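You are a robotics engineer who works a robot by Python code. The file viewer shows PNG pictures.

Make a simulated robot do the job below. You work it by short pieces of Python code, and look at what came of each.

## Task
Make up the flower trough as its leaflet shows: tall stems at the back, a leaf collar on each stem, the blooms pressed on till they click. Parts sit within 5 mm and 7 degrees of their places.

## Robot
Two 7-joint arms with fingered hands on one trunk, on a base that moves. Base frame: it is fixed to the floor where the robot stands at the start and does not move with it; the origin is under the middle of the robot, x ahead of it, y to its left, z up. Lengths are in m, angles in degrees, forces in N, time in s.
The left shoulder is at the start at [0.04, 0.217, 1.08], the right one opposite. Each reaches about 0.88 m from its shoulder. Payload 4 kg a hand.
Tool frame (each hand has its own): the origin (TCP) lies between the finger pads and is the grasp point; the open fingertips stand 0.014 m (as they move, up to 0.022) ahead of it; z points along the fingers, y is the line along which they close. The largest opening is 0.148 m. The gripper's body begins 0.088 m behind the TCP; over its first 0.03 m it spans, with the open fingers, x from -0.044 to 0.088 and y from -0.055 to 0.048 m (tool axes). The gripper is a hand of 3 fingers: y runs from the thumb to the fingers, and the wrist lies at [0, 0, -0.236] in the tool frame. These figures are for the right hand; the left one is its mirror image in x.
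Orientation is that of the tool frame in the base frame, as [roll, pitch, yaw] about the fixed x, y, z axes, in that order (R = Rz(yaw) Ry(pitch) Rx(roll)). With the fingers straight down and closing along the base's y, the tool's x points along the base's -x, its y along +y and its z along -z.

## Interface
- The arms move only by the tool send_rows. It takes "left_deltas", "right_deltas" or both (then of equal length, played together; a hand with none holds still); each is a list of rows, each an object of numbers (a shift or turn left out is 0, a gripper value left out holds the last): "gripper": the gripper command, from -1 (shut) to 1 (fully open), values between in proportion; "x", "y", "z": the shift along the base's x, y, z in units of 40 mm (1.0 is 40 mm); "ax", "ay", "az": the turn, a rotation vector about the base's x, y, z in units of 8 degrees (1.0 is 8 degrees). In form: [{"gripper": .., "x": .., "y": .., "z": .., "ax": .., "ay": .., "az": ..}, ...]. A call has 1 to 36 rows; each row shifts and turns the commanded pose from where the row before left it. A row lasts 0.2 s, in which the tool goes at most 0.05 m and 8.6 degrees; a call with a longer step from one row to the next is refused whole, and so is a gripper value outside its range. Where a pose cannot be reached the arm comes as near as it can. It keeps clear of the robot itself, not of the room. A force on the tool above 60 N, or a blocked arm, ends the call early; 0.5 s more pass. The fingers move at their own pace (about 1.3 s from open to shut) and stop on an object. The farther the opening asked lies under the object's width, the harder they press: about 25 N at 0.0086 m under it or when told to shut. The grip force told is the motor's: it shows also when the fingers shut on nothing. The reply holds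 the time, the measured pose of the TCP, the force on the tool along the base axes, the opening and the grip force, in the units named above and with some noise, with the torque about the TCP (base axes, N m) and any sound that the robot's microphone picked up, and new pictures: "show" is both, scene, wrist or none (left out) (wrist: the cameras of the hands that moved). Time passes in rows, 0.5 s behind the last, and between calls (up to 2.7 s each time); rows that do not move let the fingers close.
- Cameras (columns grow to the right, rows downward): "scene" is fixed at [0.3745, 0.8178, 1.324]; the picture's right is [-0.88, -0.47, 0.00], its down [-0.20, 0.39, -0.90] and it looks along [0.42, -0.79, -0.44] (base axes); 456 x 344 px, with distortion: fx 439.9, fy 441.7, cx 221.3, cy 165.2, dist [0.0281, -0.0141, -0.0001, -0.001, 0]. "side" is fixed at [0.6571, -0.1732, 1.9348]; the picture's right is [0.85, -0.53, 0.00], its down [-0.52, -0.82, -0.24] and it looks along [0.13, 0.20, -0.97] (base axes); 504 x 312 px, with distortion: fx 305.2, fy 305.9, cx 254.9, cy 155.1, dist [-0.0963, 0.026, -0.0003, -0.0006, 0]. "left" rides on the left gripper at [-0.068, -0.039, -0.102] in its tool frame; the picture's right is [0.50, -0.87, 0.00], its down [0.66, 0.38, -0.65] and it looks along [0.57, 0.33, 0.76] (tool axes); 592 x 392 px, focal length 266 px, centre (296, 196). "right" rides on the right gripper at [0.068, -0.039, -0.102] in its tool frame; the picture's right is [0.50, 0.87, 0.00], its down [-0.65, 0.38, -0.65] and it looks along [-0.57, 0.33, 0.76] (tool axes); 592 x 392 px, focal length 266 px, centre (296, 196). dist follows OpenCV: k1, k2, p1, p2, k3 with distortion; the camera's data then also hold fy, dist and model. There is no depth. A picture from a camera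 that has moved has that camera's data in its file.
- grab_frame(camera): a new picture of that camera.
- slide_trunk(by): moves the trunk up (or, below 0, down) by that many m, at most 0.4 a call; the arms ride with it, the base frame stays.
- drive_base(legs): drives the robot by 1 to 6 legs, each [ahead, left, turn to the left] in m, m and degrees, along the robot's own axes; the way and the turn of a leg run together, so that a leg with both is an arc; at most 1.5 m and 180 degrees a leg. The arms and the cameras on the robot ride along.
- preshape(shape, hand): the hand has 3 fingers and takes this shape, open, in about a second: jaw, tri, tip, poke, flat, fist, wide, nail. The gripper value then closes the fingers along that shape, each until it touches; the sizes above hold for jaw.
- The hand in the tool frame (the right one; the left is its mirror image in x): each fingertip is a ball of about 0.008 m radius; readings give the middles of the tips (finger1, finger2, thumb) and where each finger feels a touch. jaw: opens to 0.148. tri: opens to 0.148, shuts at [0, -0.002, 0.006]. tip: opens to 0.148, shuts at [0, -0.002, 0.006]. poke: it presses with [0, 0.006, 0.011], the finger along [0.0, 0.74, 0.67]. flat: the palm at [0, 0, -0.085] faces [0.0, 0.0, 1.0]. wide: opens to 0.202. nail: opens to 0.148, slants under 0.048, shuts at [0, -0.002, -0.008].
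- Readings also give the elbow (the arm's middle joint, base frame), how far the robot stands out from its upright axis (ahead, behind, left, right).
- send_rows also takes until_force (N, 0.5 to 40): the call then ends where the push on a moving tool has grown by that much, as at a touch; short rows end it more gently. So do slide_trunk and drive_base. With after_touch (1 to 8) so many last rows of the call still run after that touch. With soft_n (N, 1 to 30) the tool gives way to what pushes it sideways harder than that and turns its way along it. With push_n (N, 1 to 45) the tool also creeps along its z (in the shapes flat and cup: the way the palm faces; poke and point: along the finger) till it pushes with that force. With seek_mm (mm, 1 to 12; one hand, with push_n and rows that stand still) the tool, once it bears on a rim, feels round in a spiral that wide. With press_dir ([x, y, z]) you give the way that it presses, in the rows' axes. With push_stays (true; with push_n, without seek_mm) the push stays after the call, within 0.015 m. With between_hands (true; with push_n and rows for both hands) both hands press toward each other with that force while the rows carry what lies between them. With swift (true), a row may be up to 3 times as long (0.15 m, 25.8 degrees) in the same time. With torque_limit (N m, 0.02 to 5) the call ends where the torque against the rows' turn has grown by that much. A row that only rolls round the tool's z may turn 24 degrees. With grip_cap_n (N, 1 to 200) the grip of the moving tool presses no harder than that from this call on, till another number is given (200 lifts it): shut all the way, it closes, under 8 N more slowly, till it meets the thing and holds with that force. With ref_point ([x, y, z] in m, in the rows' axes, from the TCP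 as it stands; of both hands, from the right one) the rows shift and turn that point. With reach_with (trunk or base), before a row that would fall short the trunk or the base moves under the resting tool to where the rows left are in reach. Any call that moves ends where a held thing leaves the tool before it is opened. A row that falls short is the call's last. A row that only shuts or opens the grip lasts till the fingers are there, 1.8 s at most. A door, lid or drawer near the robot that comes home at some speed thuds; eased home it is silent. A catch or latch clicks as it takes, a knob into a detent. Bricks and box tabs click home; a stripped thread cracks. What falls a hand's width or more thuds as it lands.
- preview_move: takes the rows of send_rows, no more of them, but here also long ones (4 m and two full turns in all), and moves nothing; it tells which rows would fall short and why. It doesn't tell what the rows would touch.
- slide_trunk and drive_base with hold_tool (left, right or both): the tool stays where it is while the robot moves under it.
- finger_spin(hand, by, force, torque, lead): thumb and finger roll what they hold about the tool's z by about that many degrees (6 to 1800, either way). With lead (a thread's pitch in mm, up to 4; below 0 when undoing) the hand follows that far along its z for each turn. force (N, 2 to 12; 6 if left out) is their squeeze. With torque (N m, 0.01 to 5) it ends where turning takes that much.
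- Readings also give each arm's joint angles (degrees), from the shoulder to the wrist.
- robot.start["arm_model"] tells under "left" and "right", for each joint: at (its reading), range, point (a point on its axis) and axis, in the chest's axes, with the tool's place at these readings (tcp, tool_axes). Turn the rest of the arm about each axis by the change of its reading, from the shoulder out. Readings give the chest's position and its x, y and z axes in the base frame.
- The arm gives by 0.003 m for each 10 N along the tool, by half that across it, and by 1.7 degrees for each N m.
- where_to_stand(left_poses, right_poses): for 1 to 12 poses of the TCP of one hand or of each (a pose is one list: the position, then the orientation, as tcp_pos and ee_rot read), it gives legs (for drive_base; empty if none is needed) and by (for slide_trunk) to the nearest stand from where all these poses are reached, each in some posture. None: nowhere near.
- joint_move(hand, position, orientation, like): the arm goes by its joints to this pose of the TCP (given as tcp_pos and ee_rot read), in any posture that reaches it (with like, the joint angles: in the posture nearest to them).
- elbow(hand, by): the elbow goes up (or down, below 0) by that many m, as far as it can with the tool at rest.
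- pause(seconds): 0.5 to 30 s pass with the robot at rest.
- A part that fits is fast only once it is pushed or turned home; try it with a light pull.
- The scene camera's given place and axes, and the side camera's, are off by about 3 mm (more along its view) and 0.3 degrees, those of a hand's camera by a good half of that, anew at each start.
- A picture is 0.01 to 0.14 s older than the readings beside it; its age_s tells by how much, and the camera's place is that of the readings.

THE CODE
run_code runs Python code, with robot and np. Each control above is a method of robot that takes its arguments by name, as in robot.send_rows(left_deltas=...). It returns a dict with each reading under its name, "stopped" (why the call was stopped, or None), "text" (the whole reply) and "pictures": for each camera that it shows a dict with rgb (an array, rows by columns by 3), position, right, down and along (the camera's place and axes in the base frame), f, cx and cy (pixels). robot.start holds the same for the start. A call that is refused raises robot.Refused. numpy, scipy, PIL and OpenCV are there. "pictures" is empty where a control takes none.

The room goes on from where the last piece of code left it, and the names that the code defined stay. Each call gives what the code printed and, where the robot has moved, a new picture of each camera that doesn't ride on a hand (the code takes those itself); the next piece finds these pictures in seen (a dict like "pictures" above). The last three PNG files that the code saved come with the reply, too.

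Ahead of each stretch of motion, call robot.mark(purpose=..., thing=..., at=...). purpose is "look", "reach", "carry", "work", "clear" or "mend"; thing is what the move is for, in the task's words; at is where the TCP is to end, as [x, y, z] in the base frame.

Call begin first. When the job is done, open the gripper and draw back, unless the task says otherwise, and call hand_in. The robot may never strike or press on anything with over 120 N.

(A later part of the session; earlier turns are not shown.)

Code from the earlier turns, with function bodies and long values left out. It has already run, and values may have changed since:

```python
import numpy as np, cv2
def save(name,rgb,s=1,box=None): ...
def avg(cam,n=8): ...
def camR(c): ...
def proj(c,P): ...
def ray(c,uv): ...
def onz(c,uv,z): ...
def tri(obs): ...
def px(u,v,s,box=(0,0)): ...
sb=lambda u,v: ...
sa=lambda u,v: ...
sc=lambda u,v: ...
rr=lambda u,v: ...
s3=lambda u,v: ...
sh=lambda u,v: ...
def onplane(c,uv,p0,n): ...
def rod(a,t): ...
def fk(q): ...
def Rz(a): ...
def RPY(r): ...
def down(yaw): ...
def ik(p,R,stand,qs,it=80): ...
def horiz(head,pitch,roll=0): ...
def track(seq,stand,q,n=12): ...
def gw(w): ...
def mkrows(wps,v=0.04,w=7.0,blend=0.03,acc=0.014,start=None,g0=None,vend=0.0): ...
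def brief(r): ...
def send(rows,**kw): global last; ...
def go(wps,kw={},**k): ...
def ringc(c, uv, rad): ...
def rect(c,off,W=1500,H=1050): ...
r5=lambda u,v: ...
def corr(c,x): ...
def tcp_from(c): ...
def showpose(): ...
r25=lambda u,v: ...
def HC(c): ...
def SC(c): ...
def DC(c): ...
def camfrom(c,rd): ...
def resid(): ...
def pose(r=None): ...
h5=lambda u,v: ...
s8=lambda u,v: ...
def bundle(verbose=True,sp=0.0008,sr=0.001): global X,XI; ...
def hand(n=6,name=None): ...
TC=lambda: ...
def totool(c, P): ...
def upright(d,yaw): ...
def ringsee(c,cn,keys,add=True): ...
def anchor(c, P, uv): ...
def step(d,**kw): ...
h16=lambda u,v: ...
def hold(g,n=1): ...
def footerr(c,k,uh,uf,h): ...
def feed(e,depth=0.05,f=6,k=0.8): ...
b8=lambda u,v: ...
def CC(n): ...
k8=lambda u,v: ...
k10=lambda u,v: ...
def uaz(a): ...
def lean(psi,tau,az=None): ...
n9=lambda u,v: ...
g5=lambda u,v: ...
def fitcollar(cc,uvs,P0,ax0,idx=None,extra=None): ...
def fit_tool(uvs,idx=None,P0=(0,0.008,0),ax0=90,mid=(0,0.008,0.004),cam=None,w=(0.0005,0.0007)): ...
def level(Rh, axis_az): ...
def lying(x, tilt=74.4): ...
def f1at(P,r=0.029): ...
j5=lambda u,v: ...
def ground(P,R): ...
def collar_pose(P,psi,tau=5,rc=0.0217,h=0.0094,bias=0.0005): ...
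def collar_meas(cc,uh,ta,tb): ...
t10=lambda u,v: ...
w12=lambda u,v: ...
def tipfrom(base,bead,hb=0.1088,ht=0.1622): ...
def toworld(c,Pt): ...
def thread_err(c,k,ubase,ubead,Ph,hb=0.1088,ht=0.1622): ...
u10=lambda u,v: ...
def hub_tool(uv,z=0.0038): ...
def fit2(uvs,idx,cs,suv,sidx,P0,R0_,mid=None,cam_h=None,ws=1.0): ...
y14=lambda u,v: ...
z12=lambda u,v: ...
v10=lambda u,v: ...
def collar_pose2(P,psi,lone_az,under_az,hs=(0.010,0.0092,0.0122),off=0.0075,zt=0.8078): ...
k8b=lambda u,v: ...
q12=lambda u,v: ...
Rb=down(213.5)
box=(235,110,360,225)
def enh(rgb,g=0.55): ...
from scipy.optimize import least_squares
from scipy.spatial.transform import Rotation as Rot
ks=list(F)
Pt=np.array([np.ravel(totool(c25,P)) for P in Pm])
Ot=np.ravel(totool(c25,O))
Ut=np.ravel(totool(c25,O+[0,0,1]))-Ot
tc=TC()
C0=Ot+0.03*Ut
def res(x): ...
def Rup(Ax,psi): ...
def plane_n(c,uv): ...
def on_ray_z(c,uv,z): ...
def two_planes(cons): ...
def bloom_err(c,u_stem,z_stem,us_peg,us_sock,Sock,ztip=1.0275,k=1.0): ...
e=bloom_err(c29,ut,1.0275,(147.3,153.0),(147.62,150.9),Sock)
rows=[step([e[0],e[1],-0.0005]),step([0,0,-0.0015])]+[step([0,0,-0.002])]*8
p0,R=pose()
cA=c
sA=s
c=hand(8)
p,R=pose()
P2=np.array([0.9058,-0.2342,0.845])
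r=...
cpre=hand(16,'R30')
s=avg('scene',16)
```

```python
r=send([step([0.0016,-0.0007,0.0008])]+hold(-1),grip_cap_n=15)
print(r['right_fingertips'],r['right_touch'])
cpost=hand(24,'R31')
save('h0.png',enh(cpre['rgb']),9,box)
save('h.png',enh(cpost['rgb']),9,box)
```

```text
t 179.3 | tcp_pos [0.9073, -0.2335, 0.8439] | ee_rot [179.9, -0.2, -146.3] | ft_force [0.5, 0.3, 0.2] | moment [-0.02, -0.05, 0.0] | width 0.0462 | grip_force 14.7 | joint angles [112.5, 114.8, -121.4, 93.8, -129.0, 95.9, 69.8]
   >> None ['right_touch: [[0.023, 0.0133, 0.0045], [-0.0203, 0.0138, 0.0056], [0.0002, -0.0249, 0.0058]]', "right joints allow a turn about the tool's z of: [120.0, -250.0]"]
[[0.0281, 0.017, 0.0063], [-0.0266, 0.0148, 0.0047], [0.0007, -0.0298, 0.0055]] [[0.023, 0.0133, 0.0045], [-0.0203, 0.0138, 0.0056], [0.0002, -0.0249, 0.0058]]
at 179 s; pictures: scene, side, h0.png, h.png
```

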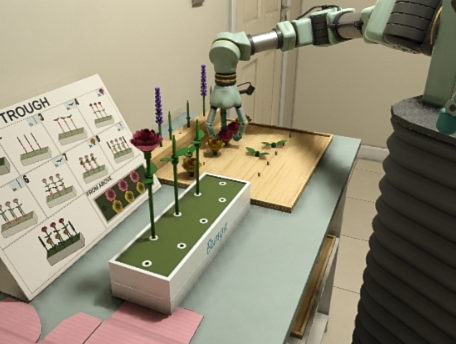

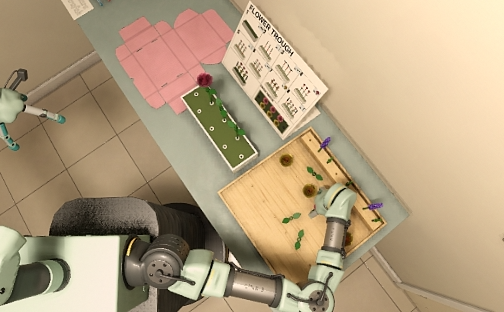

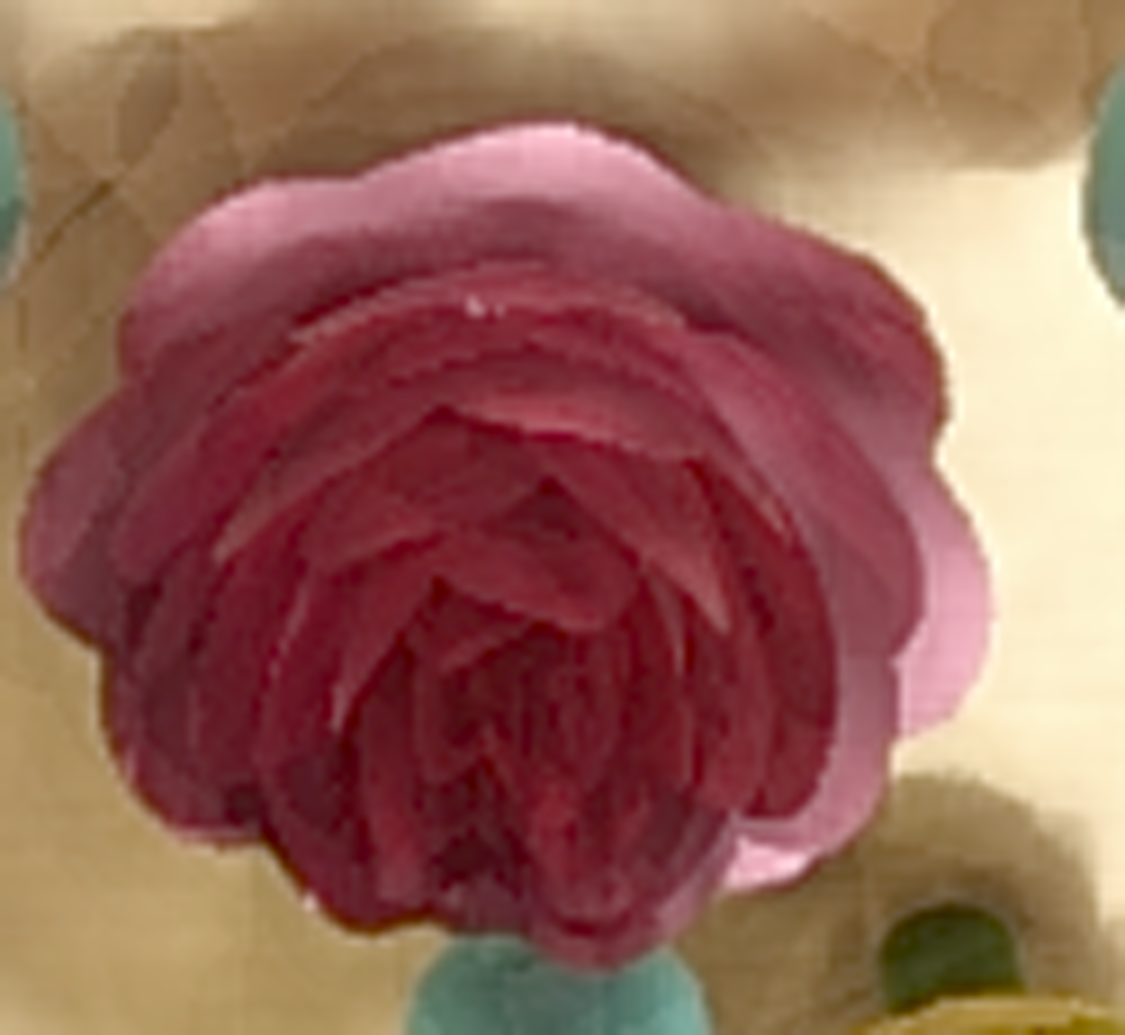

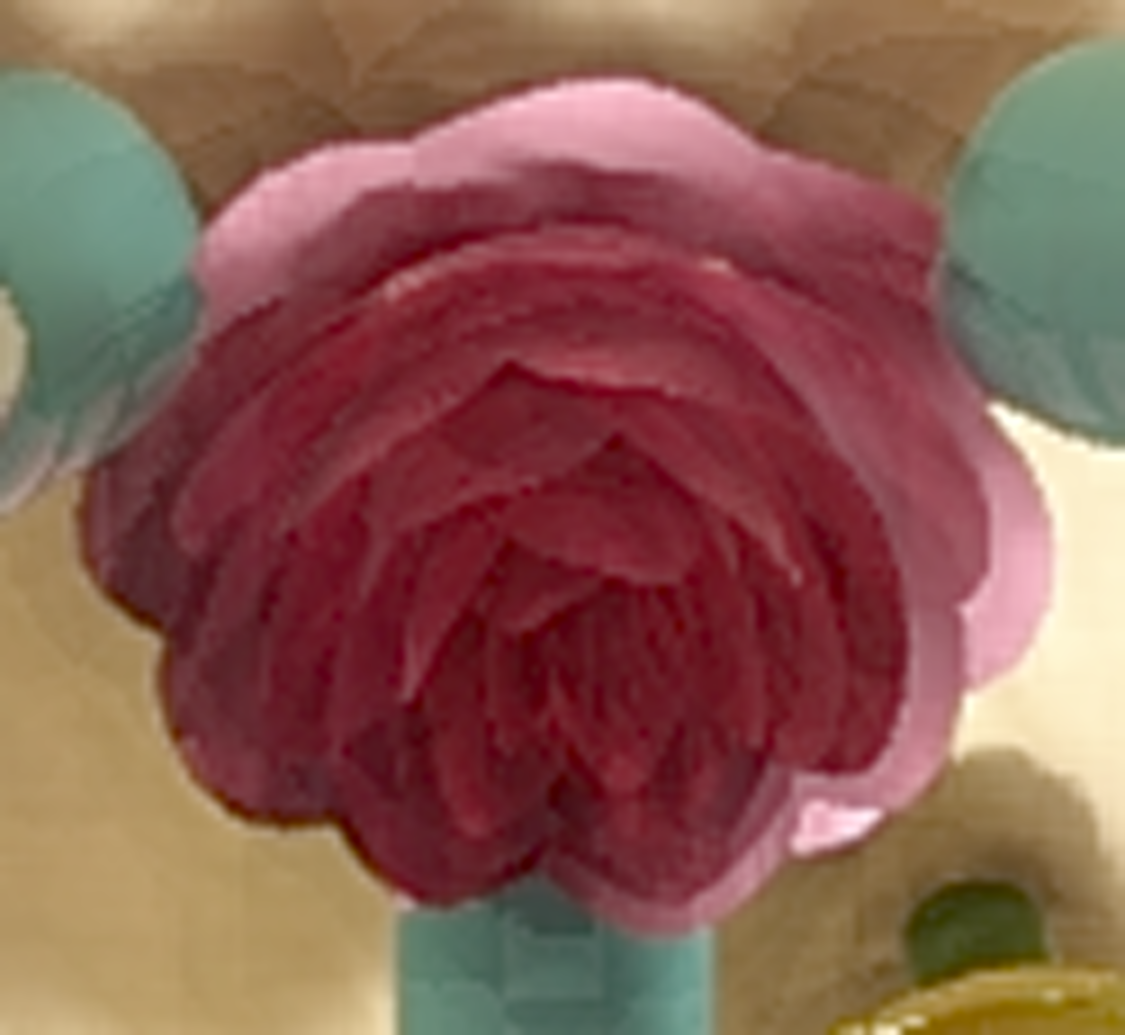

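```python
def fitbloom(obs,scale=9,org=(235,110)):
    idx=[ks.index(k) for k in obs]; uv=np.array([px(*obs[k],scale,org) for k in obs]).reshape(-1,2)
    def res(x):
        Q=(Rot.from_rotvec(x[:3]).apply(Pt[idx]-C0))+C0+x[3:]
        return (proj(tc,Q)-uv).ravel()
    s=least_squares(res,np.zeros(6),loss='soft_l1',f_scale=0.5)
    Rr=Rot.from_rotvec(s.x[:3])
    So=Rr.apply(Ot-C0)+C0+s.x[3:]; A_=Rr.apply(Ut)
    print('rot',np.degrees(s.x[:3]),'res',np.round(s.fun,1)); print('ring',C0+s.x[3:],'sock',So,'axis',A_)
    return So,A_
So,Ax=fitbloom(dict(a=(412,142),b=(770,152),c=(620,76),e=(1055,555),f=(965,692),g=(788,857),j=(78,510),k=(163,635),n=(798,582),o=(403,698),q=(508,538)))
Sock=So+[0,0,0.002]
p,R=pose()
Rw=Rup(Ax,190)
tip=np.array([0.7785,0.2165,1.0275])
tgt=tip+[0,0,0.012]-Rw@Sock
print(tgt)
robot.mark(purpose='carry',thing='pink bloom',at=[float(tgt[0]),float(tgt[1]),1.058])
r=go([(p+[0,0,0.03],R,None,0.012),((0.885,-0.16,1.02),Rup(Ax,207),None),((0.82,0.05,1.09),Rup(Ax,196),None),(tgt+[0,-0.01,0.012],Rw,None,0.025),(tgt,Rw,None,0.012)],blend=0.02)
print(r['right_fingertips'],r['right_touch'])
c=hand(16,'R32'); s=avg('scene',24)
save('h.png',enh(c['rgb'],0.7),7,(235,60,360,220))
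save('s.png',enh(s['rgb'],0.7),14,(146,95,196,170))
g=s['rgb'].astype(float)
for v in range(126,146): print(v,np.round(g[v,165:182,2]).astype(int))
```

```text
rot [ 0.1375 -1.6457 -0.8811] res [ 0.2 -0.2 -0.9 -0.2  0.4  0.3  0.4 -0.3 -0.1  0.5 -0.1 -0.  -0.1  0.8 -0.1 -1.  -0.4 -0.5 -0.   0.   0.3  0.7]
ring [0.0009 0.0006 0.0049] sock [0.0002 0.0005 0.0349] axis [ 0.0225  0.0015 -0.9997]
[0.7797 0.2161 1.0764]
t 184.2 | tcp_pos [0.7809, 0.215, 1.0771] | ee_rot [-179.8, -1.1, -169.9] | ft_force [0.1, 0.4, 0.5] | moment [-0.01, -0.01, -0.02] | width 0.0462 | grip_force 15.6 | joint angles [94.8, 52.6, -75.8, 92.7, -137.4, 137.8, 128.9]
   >> None ['right_touch: [[0.0233, 0.0135, 0.0052], [-0.0216, 0.0144, 0.0057], [-0.0001, -0.0243, 0.0055]]', "right joints allow a turn about the tool's z of: [60.0, -310.0]"]
[[0.0271, 0.0152, 0.0054], [-0.0266, 0.0148, 0.0047], [0.0007, -0.0298, 0.0055]] [[0.0233, 0.0135, 0.0052], [-0.0216, 0.0144, 0.0057], [-0.0001, -0.0243, 0.0055]]
126 [143 145 148 137  46  30  15  11  11  10   9  38 111 141 132 127 131]
127 [144 147 150 139  44  23  14  12  11   9  10  38 109 136 131 137 150]
128 [148 151 154 135  41  22  19  16  21  26  49  69 115 136 145 148 145]
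129 [153 154 147  90  22  25  41  58  85  96 123 133 145 148 146 143 142]
130 [153 155 149  74  21  34  54 107 148 149 145 148 150 147 144 143 142]
131 [154 155 157 127  37  12  59 133 145 147 151 148 146 147 144 145 145]
132 [154 153 157 155  57  17  67 132 145 150 149 147 146 146 118 117 139]
133 [154 154 157 158  72  20  71 148 151 152 149 145 145 136  73  67 118]
134 [155 154 155 153  70  15  67 138 100 117 151 147 145 148 144 143 146]
135 [155 152 149 148  71  11  55 100  29  47 154 150 145 145 144 148 149]
136 [151 144 139 138  82  13  52  90  17  31 159 153 146 144 146 148 146]
137 [140 131 121 119  76   7  43  83  19  34 160 153 146 146 146 142 124]
138 [121 122 116 114  85   7  33  70  16  30 144 156 149 145 134 112  90]
139 [114 115 113 112  85  30  47  57  16   8  89 154 146 126 100  82  81]
140 [122 116 116 117 108 104  99  50  16   1  47 137 113  91  81  82  86]
141 [125 123 125 123 123 136 125  52  11   4  30  98  86  83  84  86  87]
142 [125 125 126 122 123 137 133  61  11   5  25  83  86  86  86  85  82]
143 [125 126 127 126 128 137 132  60  10   4  23  79  87  85  83  81  78]
144 [126 126 127 127 131 133 121  53   7   3  24  81  88  83  77  75  71]
145 [122 124 128 130 128 109  82  36   5   3  22  76  81  76  71  65  60]
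at 184 s; pictures: scene, side, h.png, s.png
```

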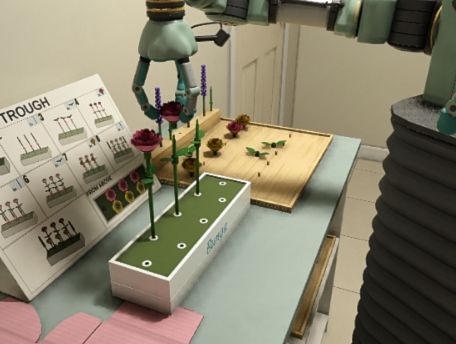

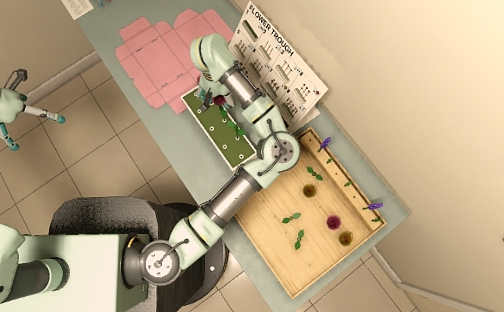

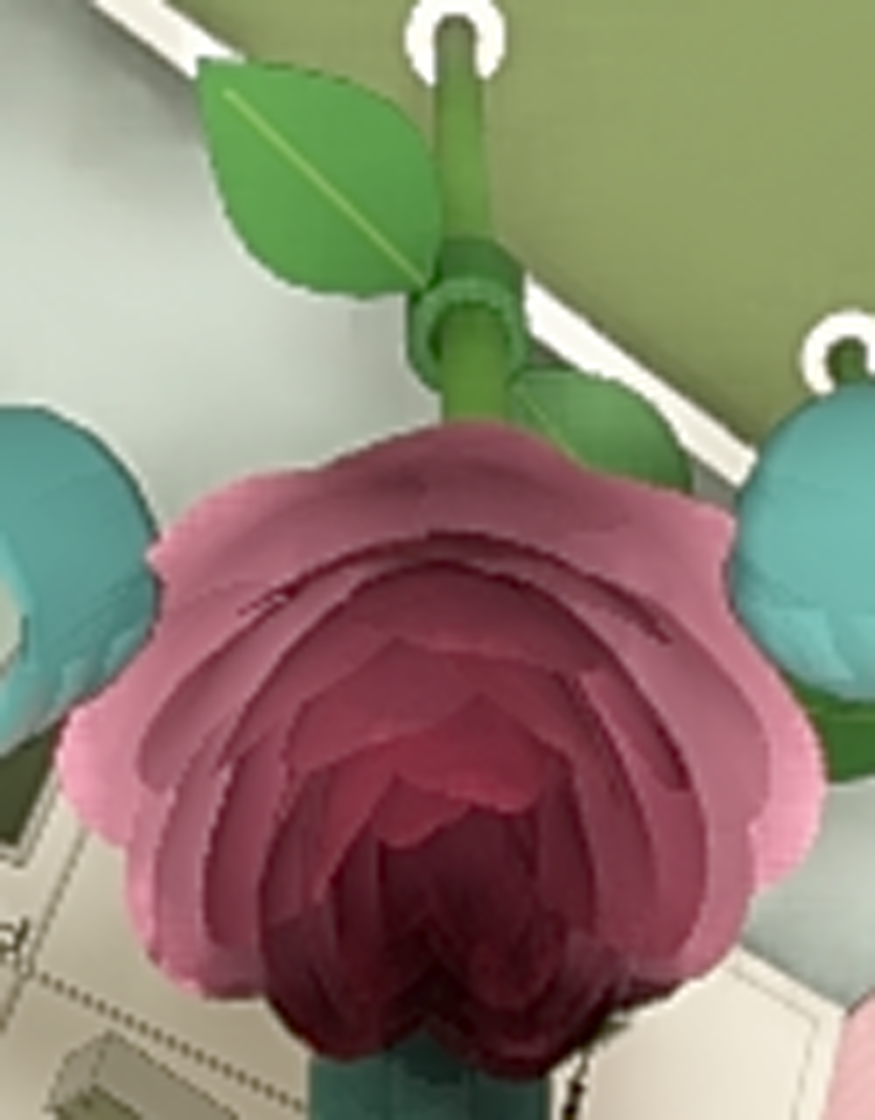

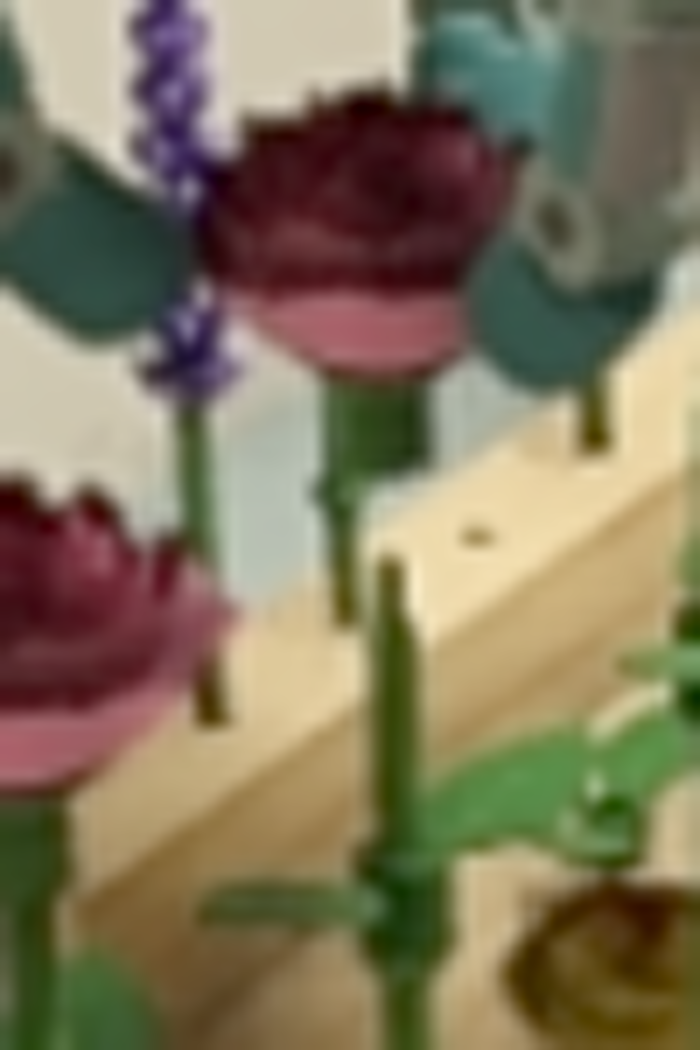

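```python
def stem_uv(c,ua,ub,Sock,gap):
    p,R=pose(); ua=np.ravel(ua); ub=np.ravel(ub)
    v=np.ravel(proj(c,p+R@Sock-[0,0,gap]))[1]
    return ua+(ub-ua)*(v-ua[1])/(ub[1]-ua[1])
ut=stem_uv(c,px(456,38,7,(235,60)),px(474,400,7,(235,60)),Sock,0.012)
e=bloom_err(c,ut,1.0275,(173.33,134.7),(173.27,127.5),Sock); print(e)
p0,R=pose()
robot.mark(purpose='work',thing='pink bloom',at=[float(p0[0]+e[0]),float(p0[1]+e[1]),float(p0[2]+e[2]-0.009)])
def bloom_feed(e,f=3):
    n=int(np.ceil((-e[2]+0.009+0.006-0.003)/0.003))
    rows=[step([e[0]*0.7,e[1]*0.7,-0.001]),step([e[0]*0.3,e[1]*0.3,-0.002])]+[step([0,0,-0.003])]*n
    return send(rows,until_force=f)
r=bloom_feed(e)
print(pose()[0]-p0)
cA=hand(8); sA=avg('scene',16)
save('h.png',enh(cA['rgb'],0.7),7,(235,60,360,220))
save('s.png',enh(sA['rgb'],0.7),14,(146,95,196,170))
```

```text
peg [0.7782 0.2196] 1.0277777898728007 socket [0.7804 0.2157] 1.0395189434457404 model [0.7799 0.2152 1.0402] angle 79.6811459086915
[-0.0021  0.0039 -0.0117]
t 186.8 | tcp_pos [0.777, 0.2202, 1.0571] | ee_rot [-180.0, -1.0, -169.9] | ft_force [-0.4, 0.8, 0.0] | moment [0.09, -0.02, -0.03] | width 0.0466 | grip_force 14.6 | joint angles [91.4, 52.4, -74.4, 93.9, -137.7, 135.3, 131.5]
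   >> stopped in row 10 (right hand): the force on the tool changed by as much as was asked; the commanded pose now lies on the row's line, as far along as the tool got ['right_touch: [[0.023, 0.013, 0.0057], [-0.0221, 0.0135, 0.0053], [-0.0006, -0.0252, 0.005]]', "right joints allow a turn about the tool's z of: [60.0, -310.0]", 'heard: snap', "stopped in row 10 (right hand): the force on the tool changed by as much as was asked; the commanded pose now lies on the row's line, as far along as the tool got"]
[-0.0039  0.0052 -0.02  ]
at 187 s; pictures: scene, side, h.png, s.png
```

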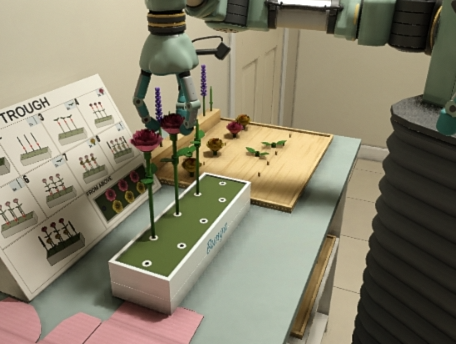

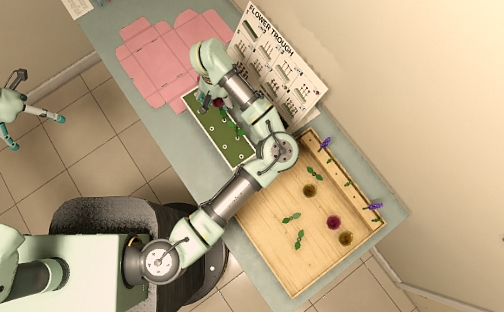

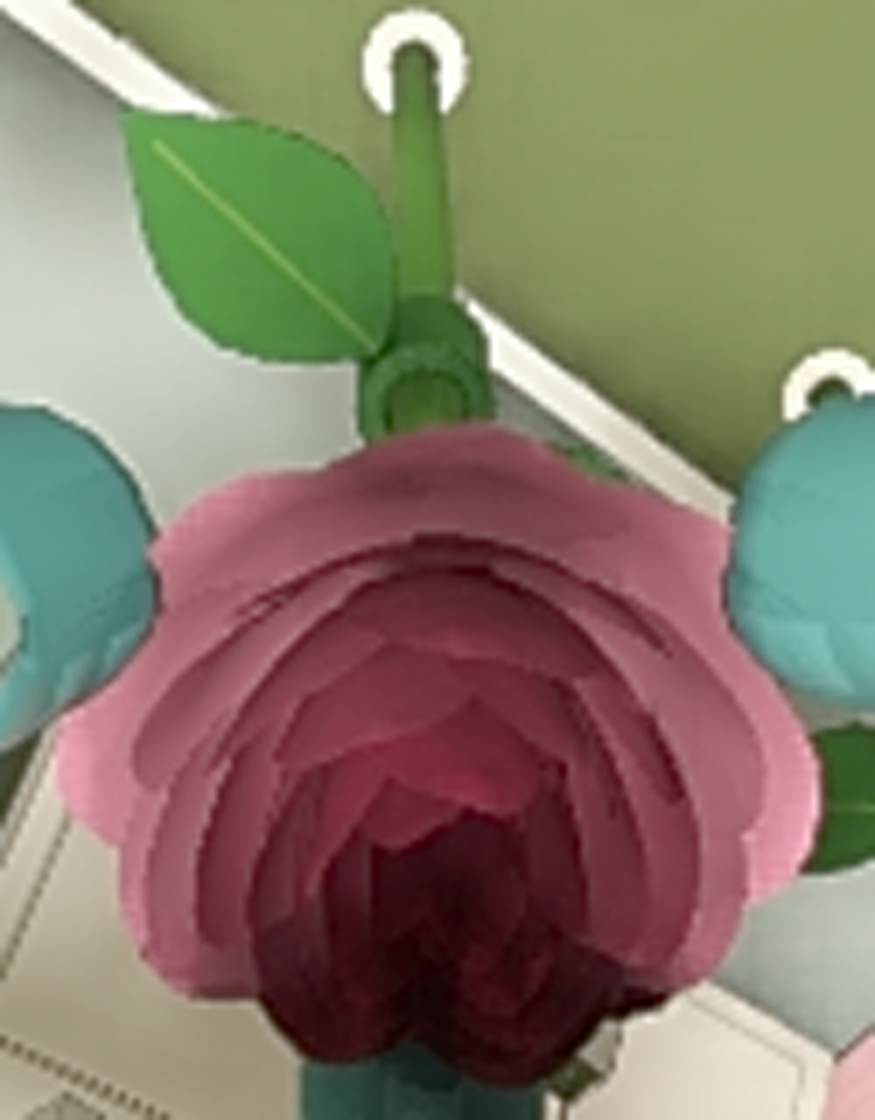

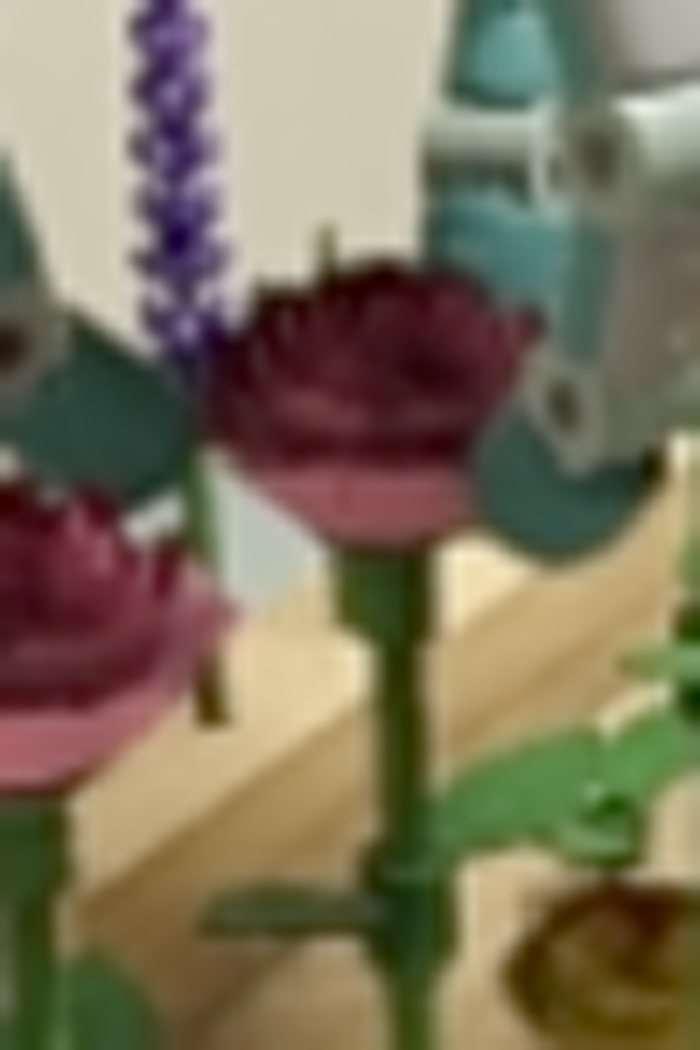

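```python
p0,R=pose()
r=send([step([0,0,0.002]),step([0,0,0.002])],until_force=3)
print(pose()[0]-p0)
c=hand(8); s=avg('scene',16)
save('h.png',np.hstack([enh(cA['rgb'],0.7)[60:220,235:360],enh(c['rgb'],0.7)[60:220,235:360]]),5)
save('s.png',np.hstack([enh(sA['rgb'],0.7)[105:225,150:200],enh(s['rgb'],0.7)[105:225,150:200]]),8)
```

```text
t 188.5 | tcp_pos [0.7773, 0.2192, 1.0603] | ee_rot [180.0, -1.4, -170.0] | ft_force [0.8, -0.2, 0.4] | moment [0.14, -0.04, 0.0] | width 0.0466 | grip_force 15.0 | joint angles [91.9, 52.5, -74.5, 93.6, -137.3, 135.7, 131.0]
   >> None ['right_touch: [[0.0229, 0.0127, 0.0054], [-0.0217, 0.0144, 0.0053], [0.0004, -0.0257, 0.0046]]', "right joints allow a turn about the tool's z of: [60.0, -310.0]"]
[ 0.0003 -0.001   0.0032]
at 189 s; pictures: scene, side, h.png, s.png
```

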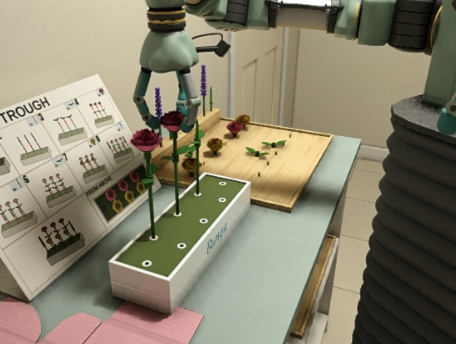

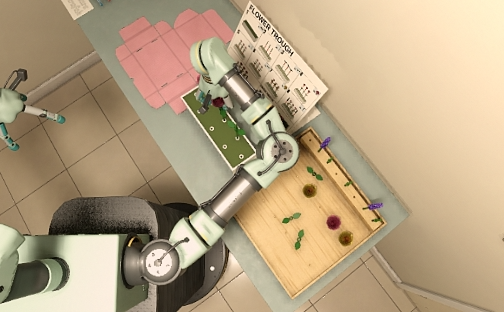

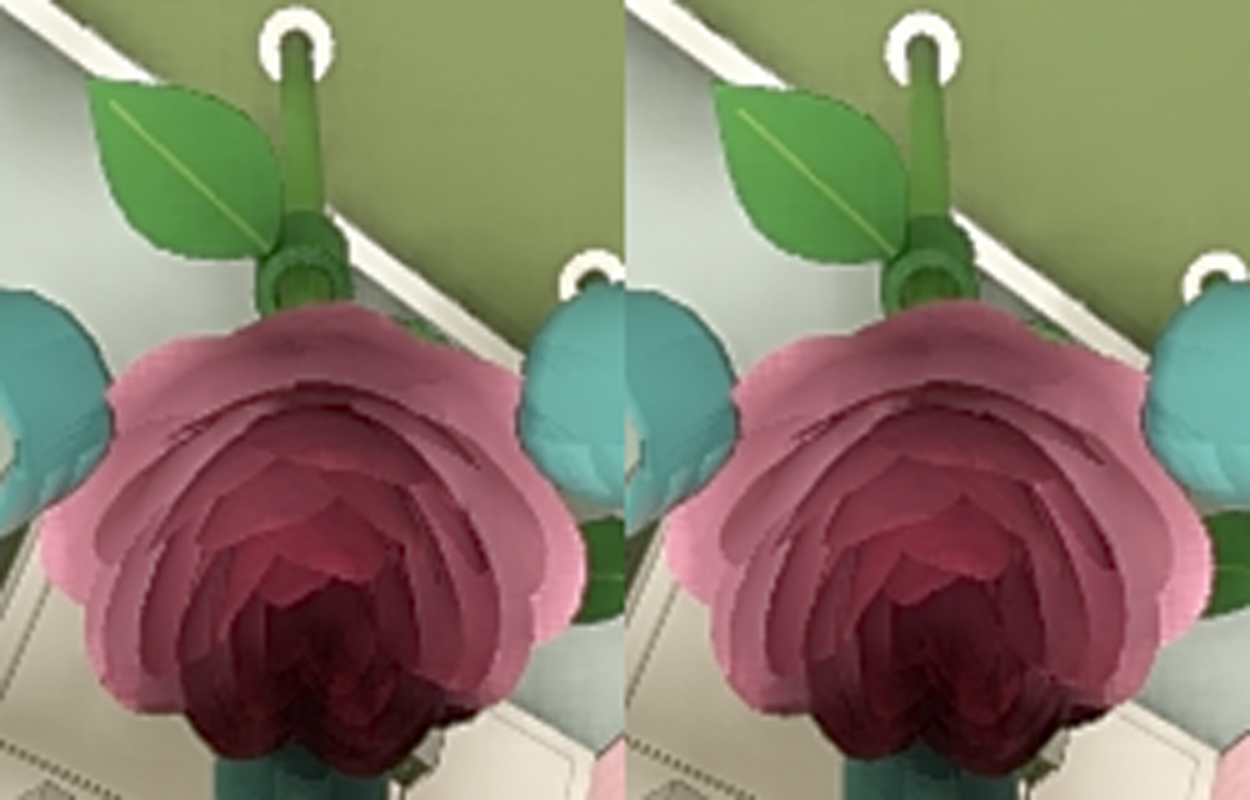

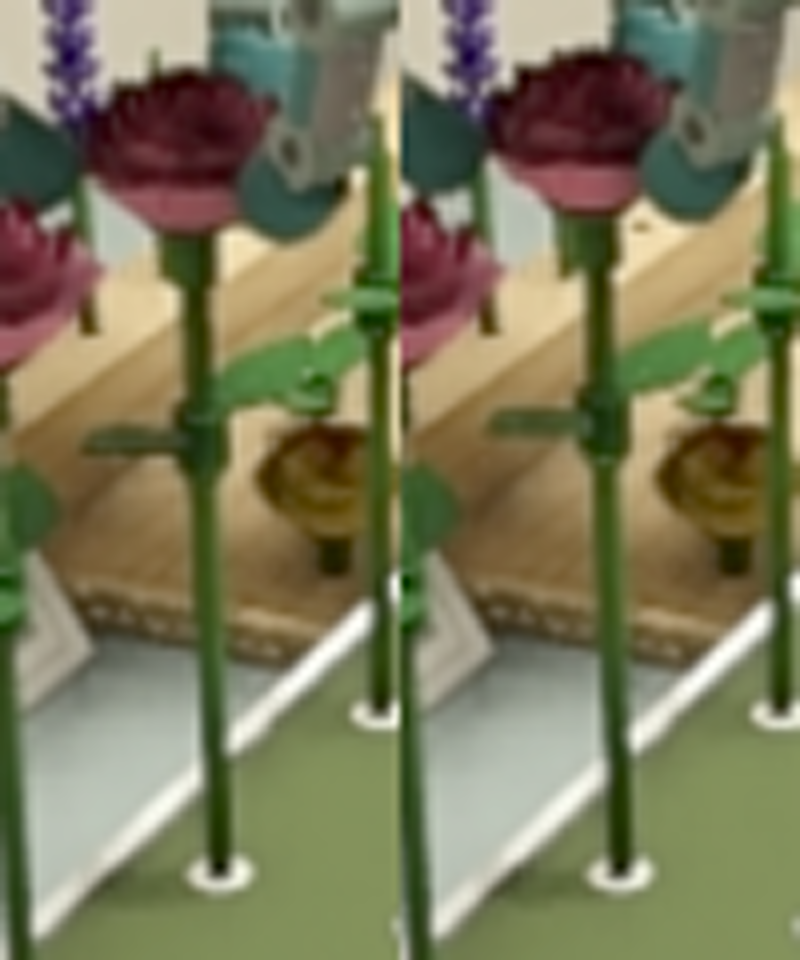

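```python
r=send([step([0,0,-0.002])]*5,until_force=3)
p,R=pose()
robot.mark(purpose='clear',thing='pink bloom',at=[float(p[0]),float(p[1]),1.105])
r=send(hold(gw(0.064)))
P3=np.array([0.9120,-0.3048,0.846])
robot.mark(purpose='reach',thing='pink bloom',at=P3.tolist())
r=go([(p+[0,0,0.055],R,None,0.025),((0.85,-0.02,1.075),down(205),None),((P3[0],P3[1]+0.01,0.96),Rb,None),((P3[0],P3[1],0.89),Rb,None,0.025),(P3,Rb,None,0.015)])
cpre=hand(16,'R33')
save('h.png',cpre['rgb'],2)
s=avg('scene',16)
save('s.png',s['rgb'],4,(100,60,300,270))
```

```text
t 189.9 | tcp_pos [0.7774, 0.2198, 1.0567] | ee_rot [180.0, -1.4, -170.0] | ft_force [0.7, 0.8, 1.9] | moment [0.12, -0.03, -0.01] | width 0.0466 | grip_force 14.9 | joint angles [91.4, 52.5, -74.4, 93.6, -137.4, 135.3, 131.2]
   >> stopped in row 5 (right hand): the force on the tool changed by as much as was asked; the commanded pose now lies on the row's line, as far along as the tool got ['right_touch: [[0.0226, 0.013, 0.0049], [-0.0218, 0.0137, 0.0052], [0.0002, -0.025, 0.0053]]', "right joints allow a turn about the tool's z of: [60.0, -310.0]", "stopped in row 5 (right hand): the force on the tool changed by as much as was asked; the commanded pose now lies on the row's line, as far along as the tool got"]
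t 191.2 | tcp_pos [0.776, 0.2187, 1.0556] | ee_rot [-179.7, -1.6, -169.8] | ft_force [-0.2, 0.6, -0.1] | moment [-0.03, -0.01, 0.0] | width 0.0642 | grip_force 0.0 | joint angles [91.3, 52.4, -74.5, 93.6, -137.3, 135.4, 131.2]
   >> None ['right_mean force: [0.17, 0.36, 0.56]', "right joints allow a turn about the tool's z of: [60.0, -310.0]"]
t 196.4 | tcp_pos [0.9134, -0.3045, 0.8475] | ee_rot [179.5, 0.1, -146.8] | ft_force [0.5, 0.9, 0.0] | moment [-0.02, -0.03, -0.03] | width 0.0644 | grip_force 0.1 | joint angles [115.3, 121.2, -117.0, 86.3, -133.5, 101.5, 54.2]
   >> None ["right joints allow a turn about the tool's z of: [130.0, -240.0]"]
at 196 s; pictures: scene, side, h.png, s.png
```

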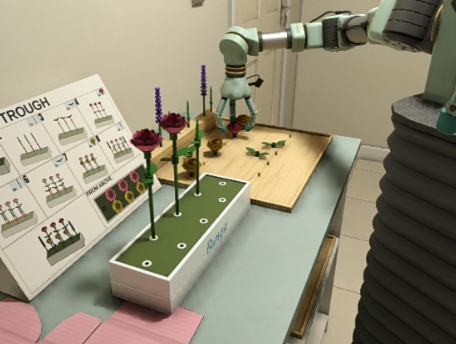

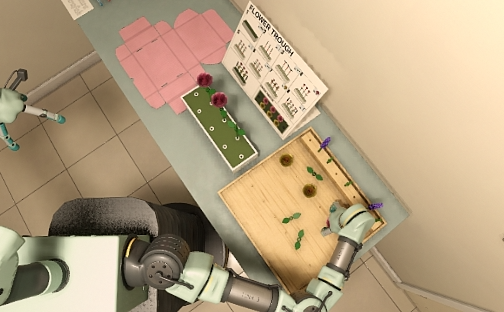

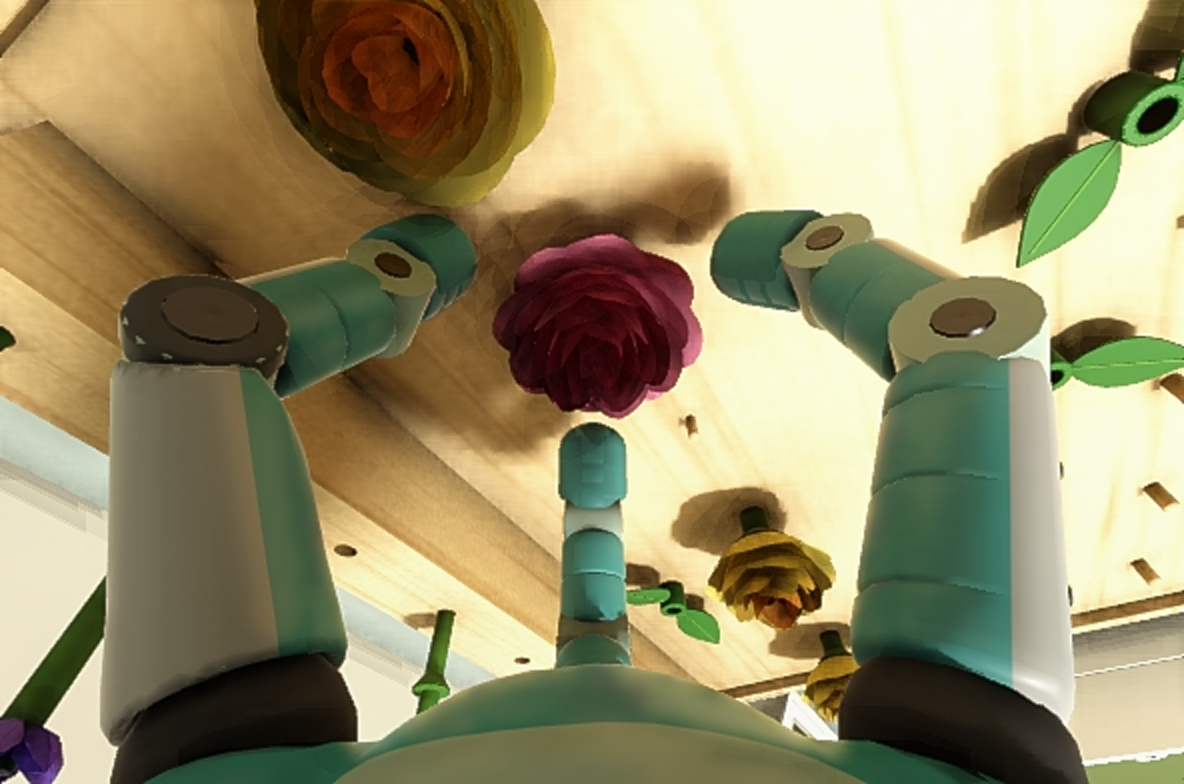

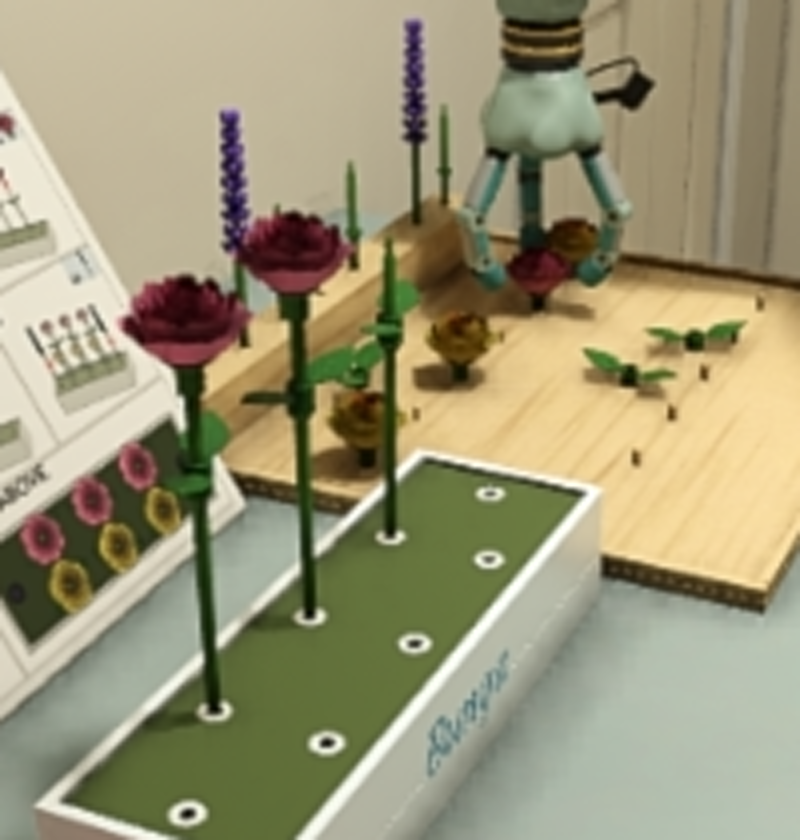

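```python
r=send([step([-0.0018,-0.0009,-0.002])]+hold(-1),grip_cap_n=15)
print(r['right_fingertips'],r['right_touch'])
cpost=hand(24,'R34')
save('h.png',enh(cpost['rgb']),9,box)
```

```text
t 197.9 | tcp_pos [0.9118, -0.307, 0.8449] | ee_rot [179.5, 0.1, -146.8] | ft_force [0.8, -0.4, 0.0] | moment [-0.01, 0.01, 0.0] | width 0.0483 | grip_force 14.8 | joint angles [115.4, 121.5, -117.2, 86.5, -133.5, 101.1, 54.3]
   >> None ['right_touch: [[0.0218, 0.0132, 0.0051], [-0.022, 0.0138, 0.0051], [-0.0004, -0.0248, 0.0047]]', "right joints allow a turn about the tool's z of: [130.0, -240.0]"]
[[0.027, 0.0151, 0.0053], [-0.0266, 0.0165, 0.005], [-0.0006, -0.0285, 0.0052]] [[0.0218, 0.0132, 0.0051], [-0.022, 0.0138, 0.0051], [-0.0004, -0.0248, 0.0047]]
at 198 s; pictures: scene, side, h.png
```

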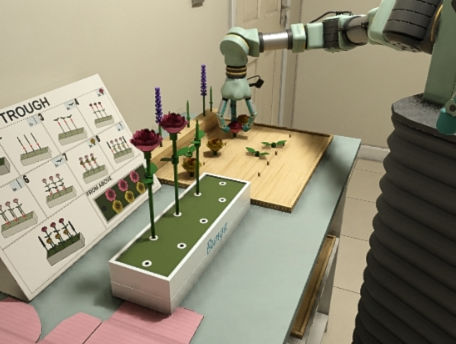

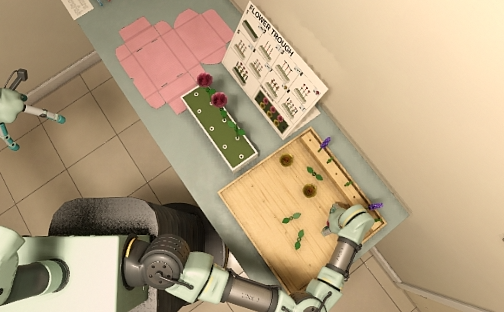

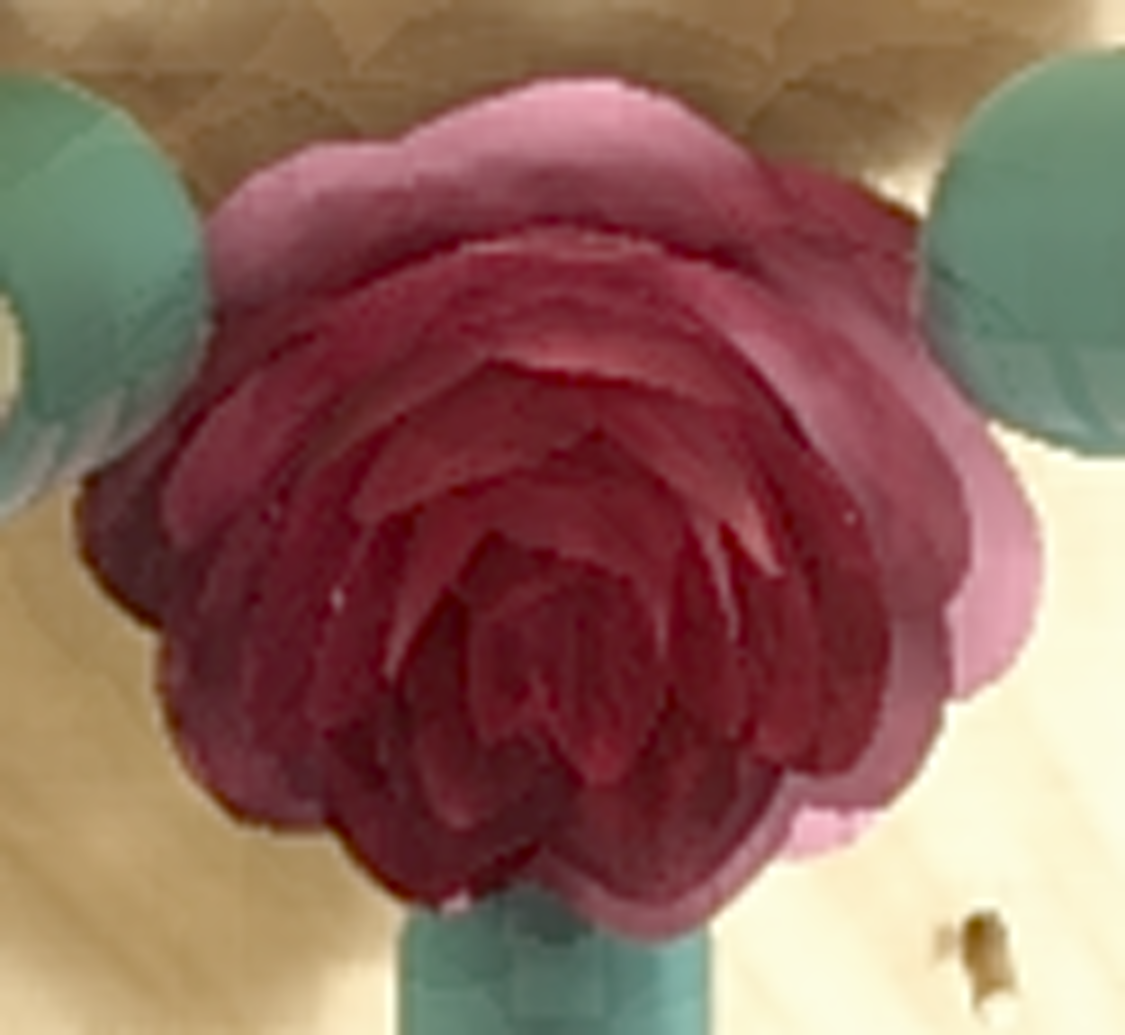

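```python
So,Ax=fitbloom(dict(a=(400,142),b=(760,157),c=(603,76),e=(1043,570),f=(948,702),g=(775,858),j=(72,512),k=(160,632),n=(778,577),o=(388,690),q=(492,535)))
Sock=So+[0,0,0.0025]
p,R=pose()
Rw=Rup(Ax,190)
tip=np.array([0.7830,0.1345,1.0275])
tgt=tip+[0,0,0.011]-Rw@Sock
print(tgt)
robot.mark(purpose='carry',thing='pink bloom',at=[float(tgt[0]),float(tgt[1]),1.058])
r=go([(p+[0,0,0.03],R,None,0.012),((0.89,-0.23,1.0),Rup(Ax,207),None),((0.815,0.0,1.09),Rup(Ax,195),None),(tgt+[0,-0.01,0.012],Rw,None,0.025),(tgt,Rw,None,0.012)],blend=0.02)
c=hand(16,'R35'); s=avg('scene',24)
save('h.png',enh(c['rgb'],0.7),7,(235,50,360,210))
save('s.png',enh(s['rgb'],0.7),14,(170,80,220,155))
g=s['rgb'].astype(float)
print(np.arange(189,206))
for v in range(108,128): print(v,np.round(g[v,189:206,2]).astype(int))
```

```text
rot [-1.1434 -2.1441 -0.7751] res [ 0.6  0.  -1.2 -0.2  1.   0.6  0.2 -1.1  0.3 -0.  -0.1  0.4 -0.1  0.2 -0.4 -0.8 -0.5 -0.6 -0.2  0.1  0.3  0.5]
ring [-0.      0.0004  0.0058] sock [-0.001   0.001   0.0358] axis [ 0.0311 -0.0209 -0.9993]
[0.7833 0.1343 1.0768]
t 202.6 | tcp_pos [0.7838, 0.1351, 1.0776] | ee_rot [-178.8, -1.4, -170.0] | ft_force [0.8, 0.3, -1.1] | moment [0.05, 0.01, 0.0] | width 0.0479 | grip_force 14.5 | joint angles [95.4, 64.0, -75.4, 104.6, -135.6, 140.6, 127.9]
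   >> None ['right_touch: [[0.0217, 0.0132, 0.0052], [-0.0216, 0.0147, 0.0054], [-0.0014, -0.0246, 0.005]]', "right joints allow a turn about the tool's z of: [60.0, -310.0]"]
[189 190 191 192 193 194 195 196 197 198 199 200 201 202 203 204 205]
108 [ 97  57  26  18  21  26  22  16  26  62 120 143 145 135  46  40  66]
109 [130 125  65  17   9  10  11  19  78 134 144 142 141 132  38  51 113]
110 [128 137  80  20   7   6   4  22  99 145 142 138 139 130  33  39  98]
111 [126 136  80  20   8   7   2  22 100 144 140 137 137 129  28  32  90]
112 [126 139  83  22  10   8   4  22  98 143 137 132 133 130  26  28  96]
113 [122 147  90  23  11   9   4  17  86 137 133 127 132 133  25  25 104]
114 [123 152  98  37  20  11  13  29  90 131 126 123 130 140  24  19 103]
115 [122 154 135 108  83  60  74  93 126 132 123 124 129 134  32  25 104]
116 [108 149 158 156 149 139 138 143 143 138 126 125 124 128 101 100 134]
117 [ 66 122 153 151 146 143 150 149 144 143 133 125 122 126 133 136 137]
118 [ 46 112 146 145 145 149 152 139 120 140 134 126 125 130 135 134 134]
119 [ 53 135 144 146 147 148 148  94  44 122 138 134 133 133 135 132 126]
120 [ 73 145 147 147 145 147 144  65  15 121 148 141 138 138 137 121 101]
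121 [ 79 149 148 144 142 143 134  51  14 125 149 143 141 136 120  94  92]
122 [ 80 151 146 141 139 142 145  71  20 124 154 145 135 113  90  90  95]
123 [ 74 147 141 136 136 143 137  54   8  89 150 129  97  84  87  93  94]
124 [ 71 144 137 134 136 144 116  26   0  33 110  96  83  88  93  92  91]
125 [ 61 140 136 135 136 144 115  22   0  16  82  86  88  91  91  89  88]
126 [ 42 140 139 137 139 147 117  24   0  20  86  93  90  88  85  85  86]
127 [ 88 137 138 138 141 143 104  19   0  23  94  96  88  85  83  84  83]
at 203 s; pictures: scene, side, h.png, s.png
```

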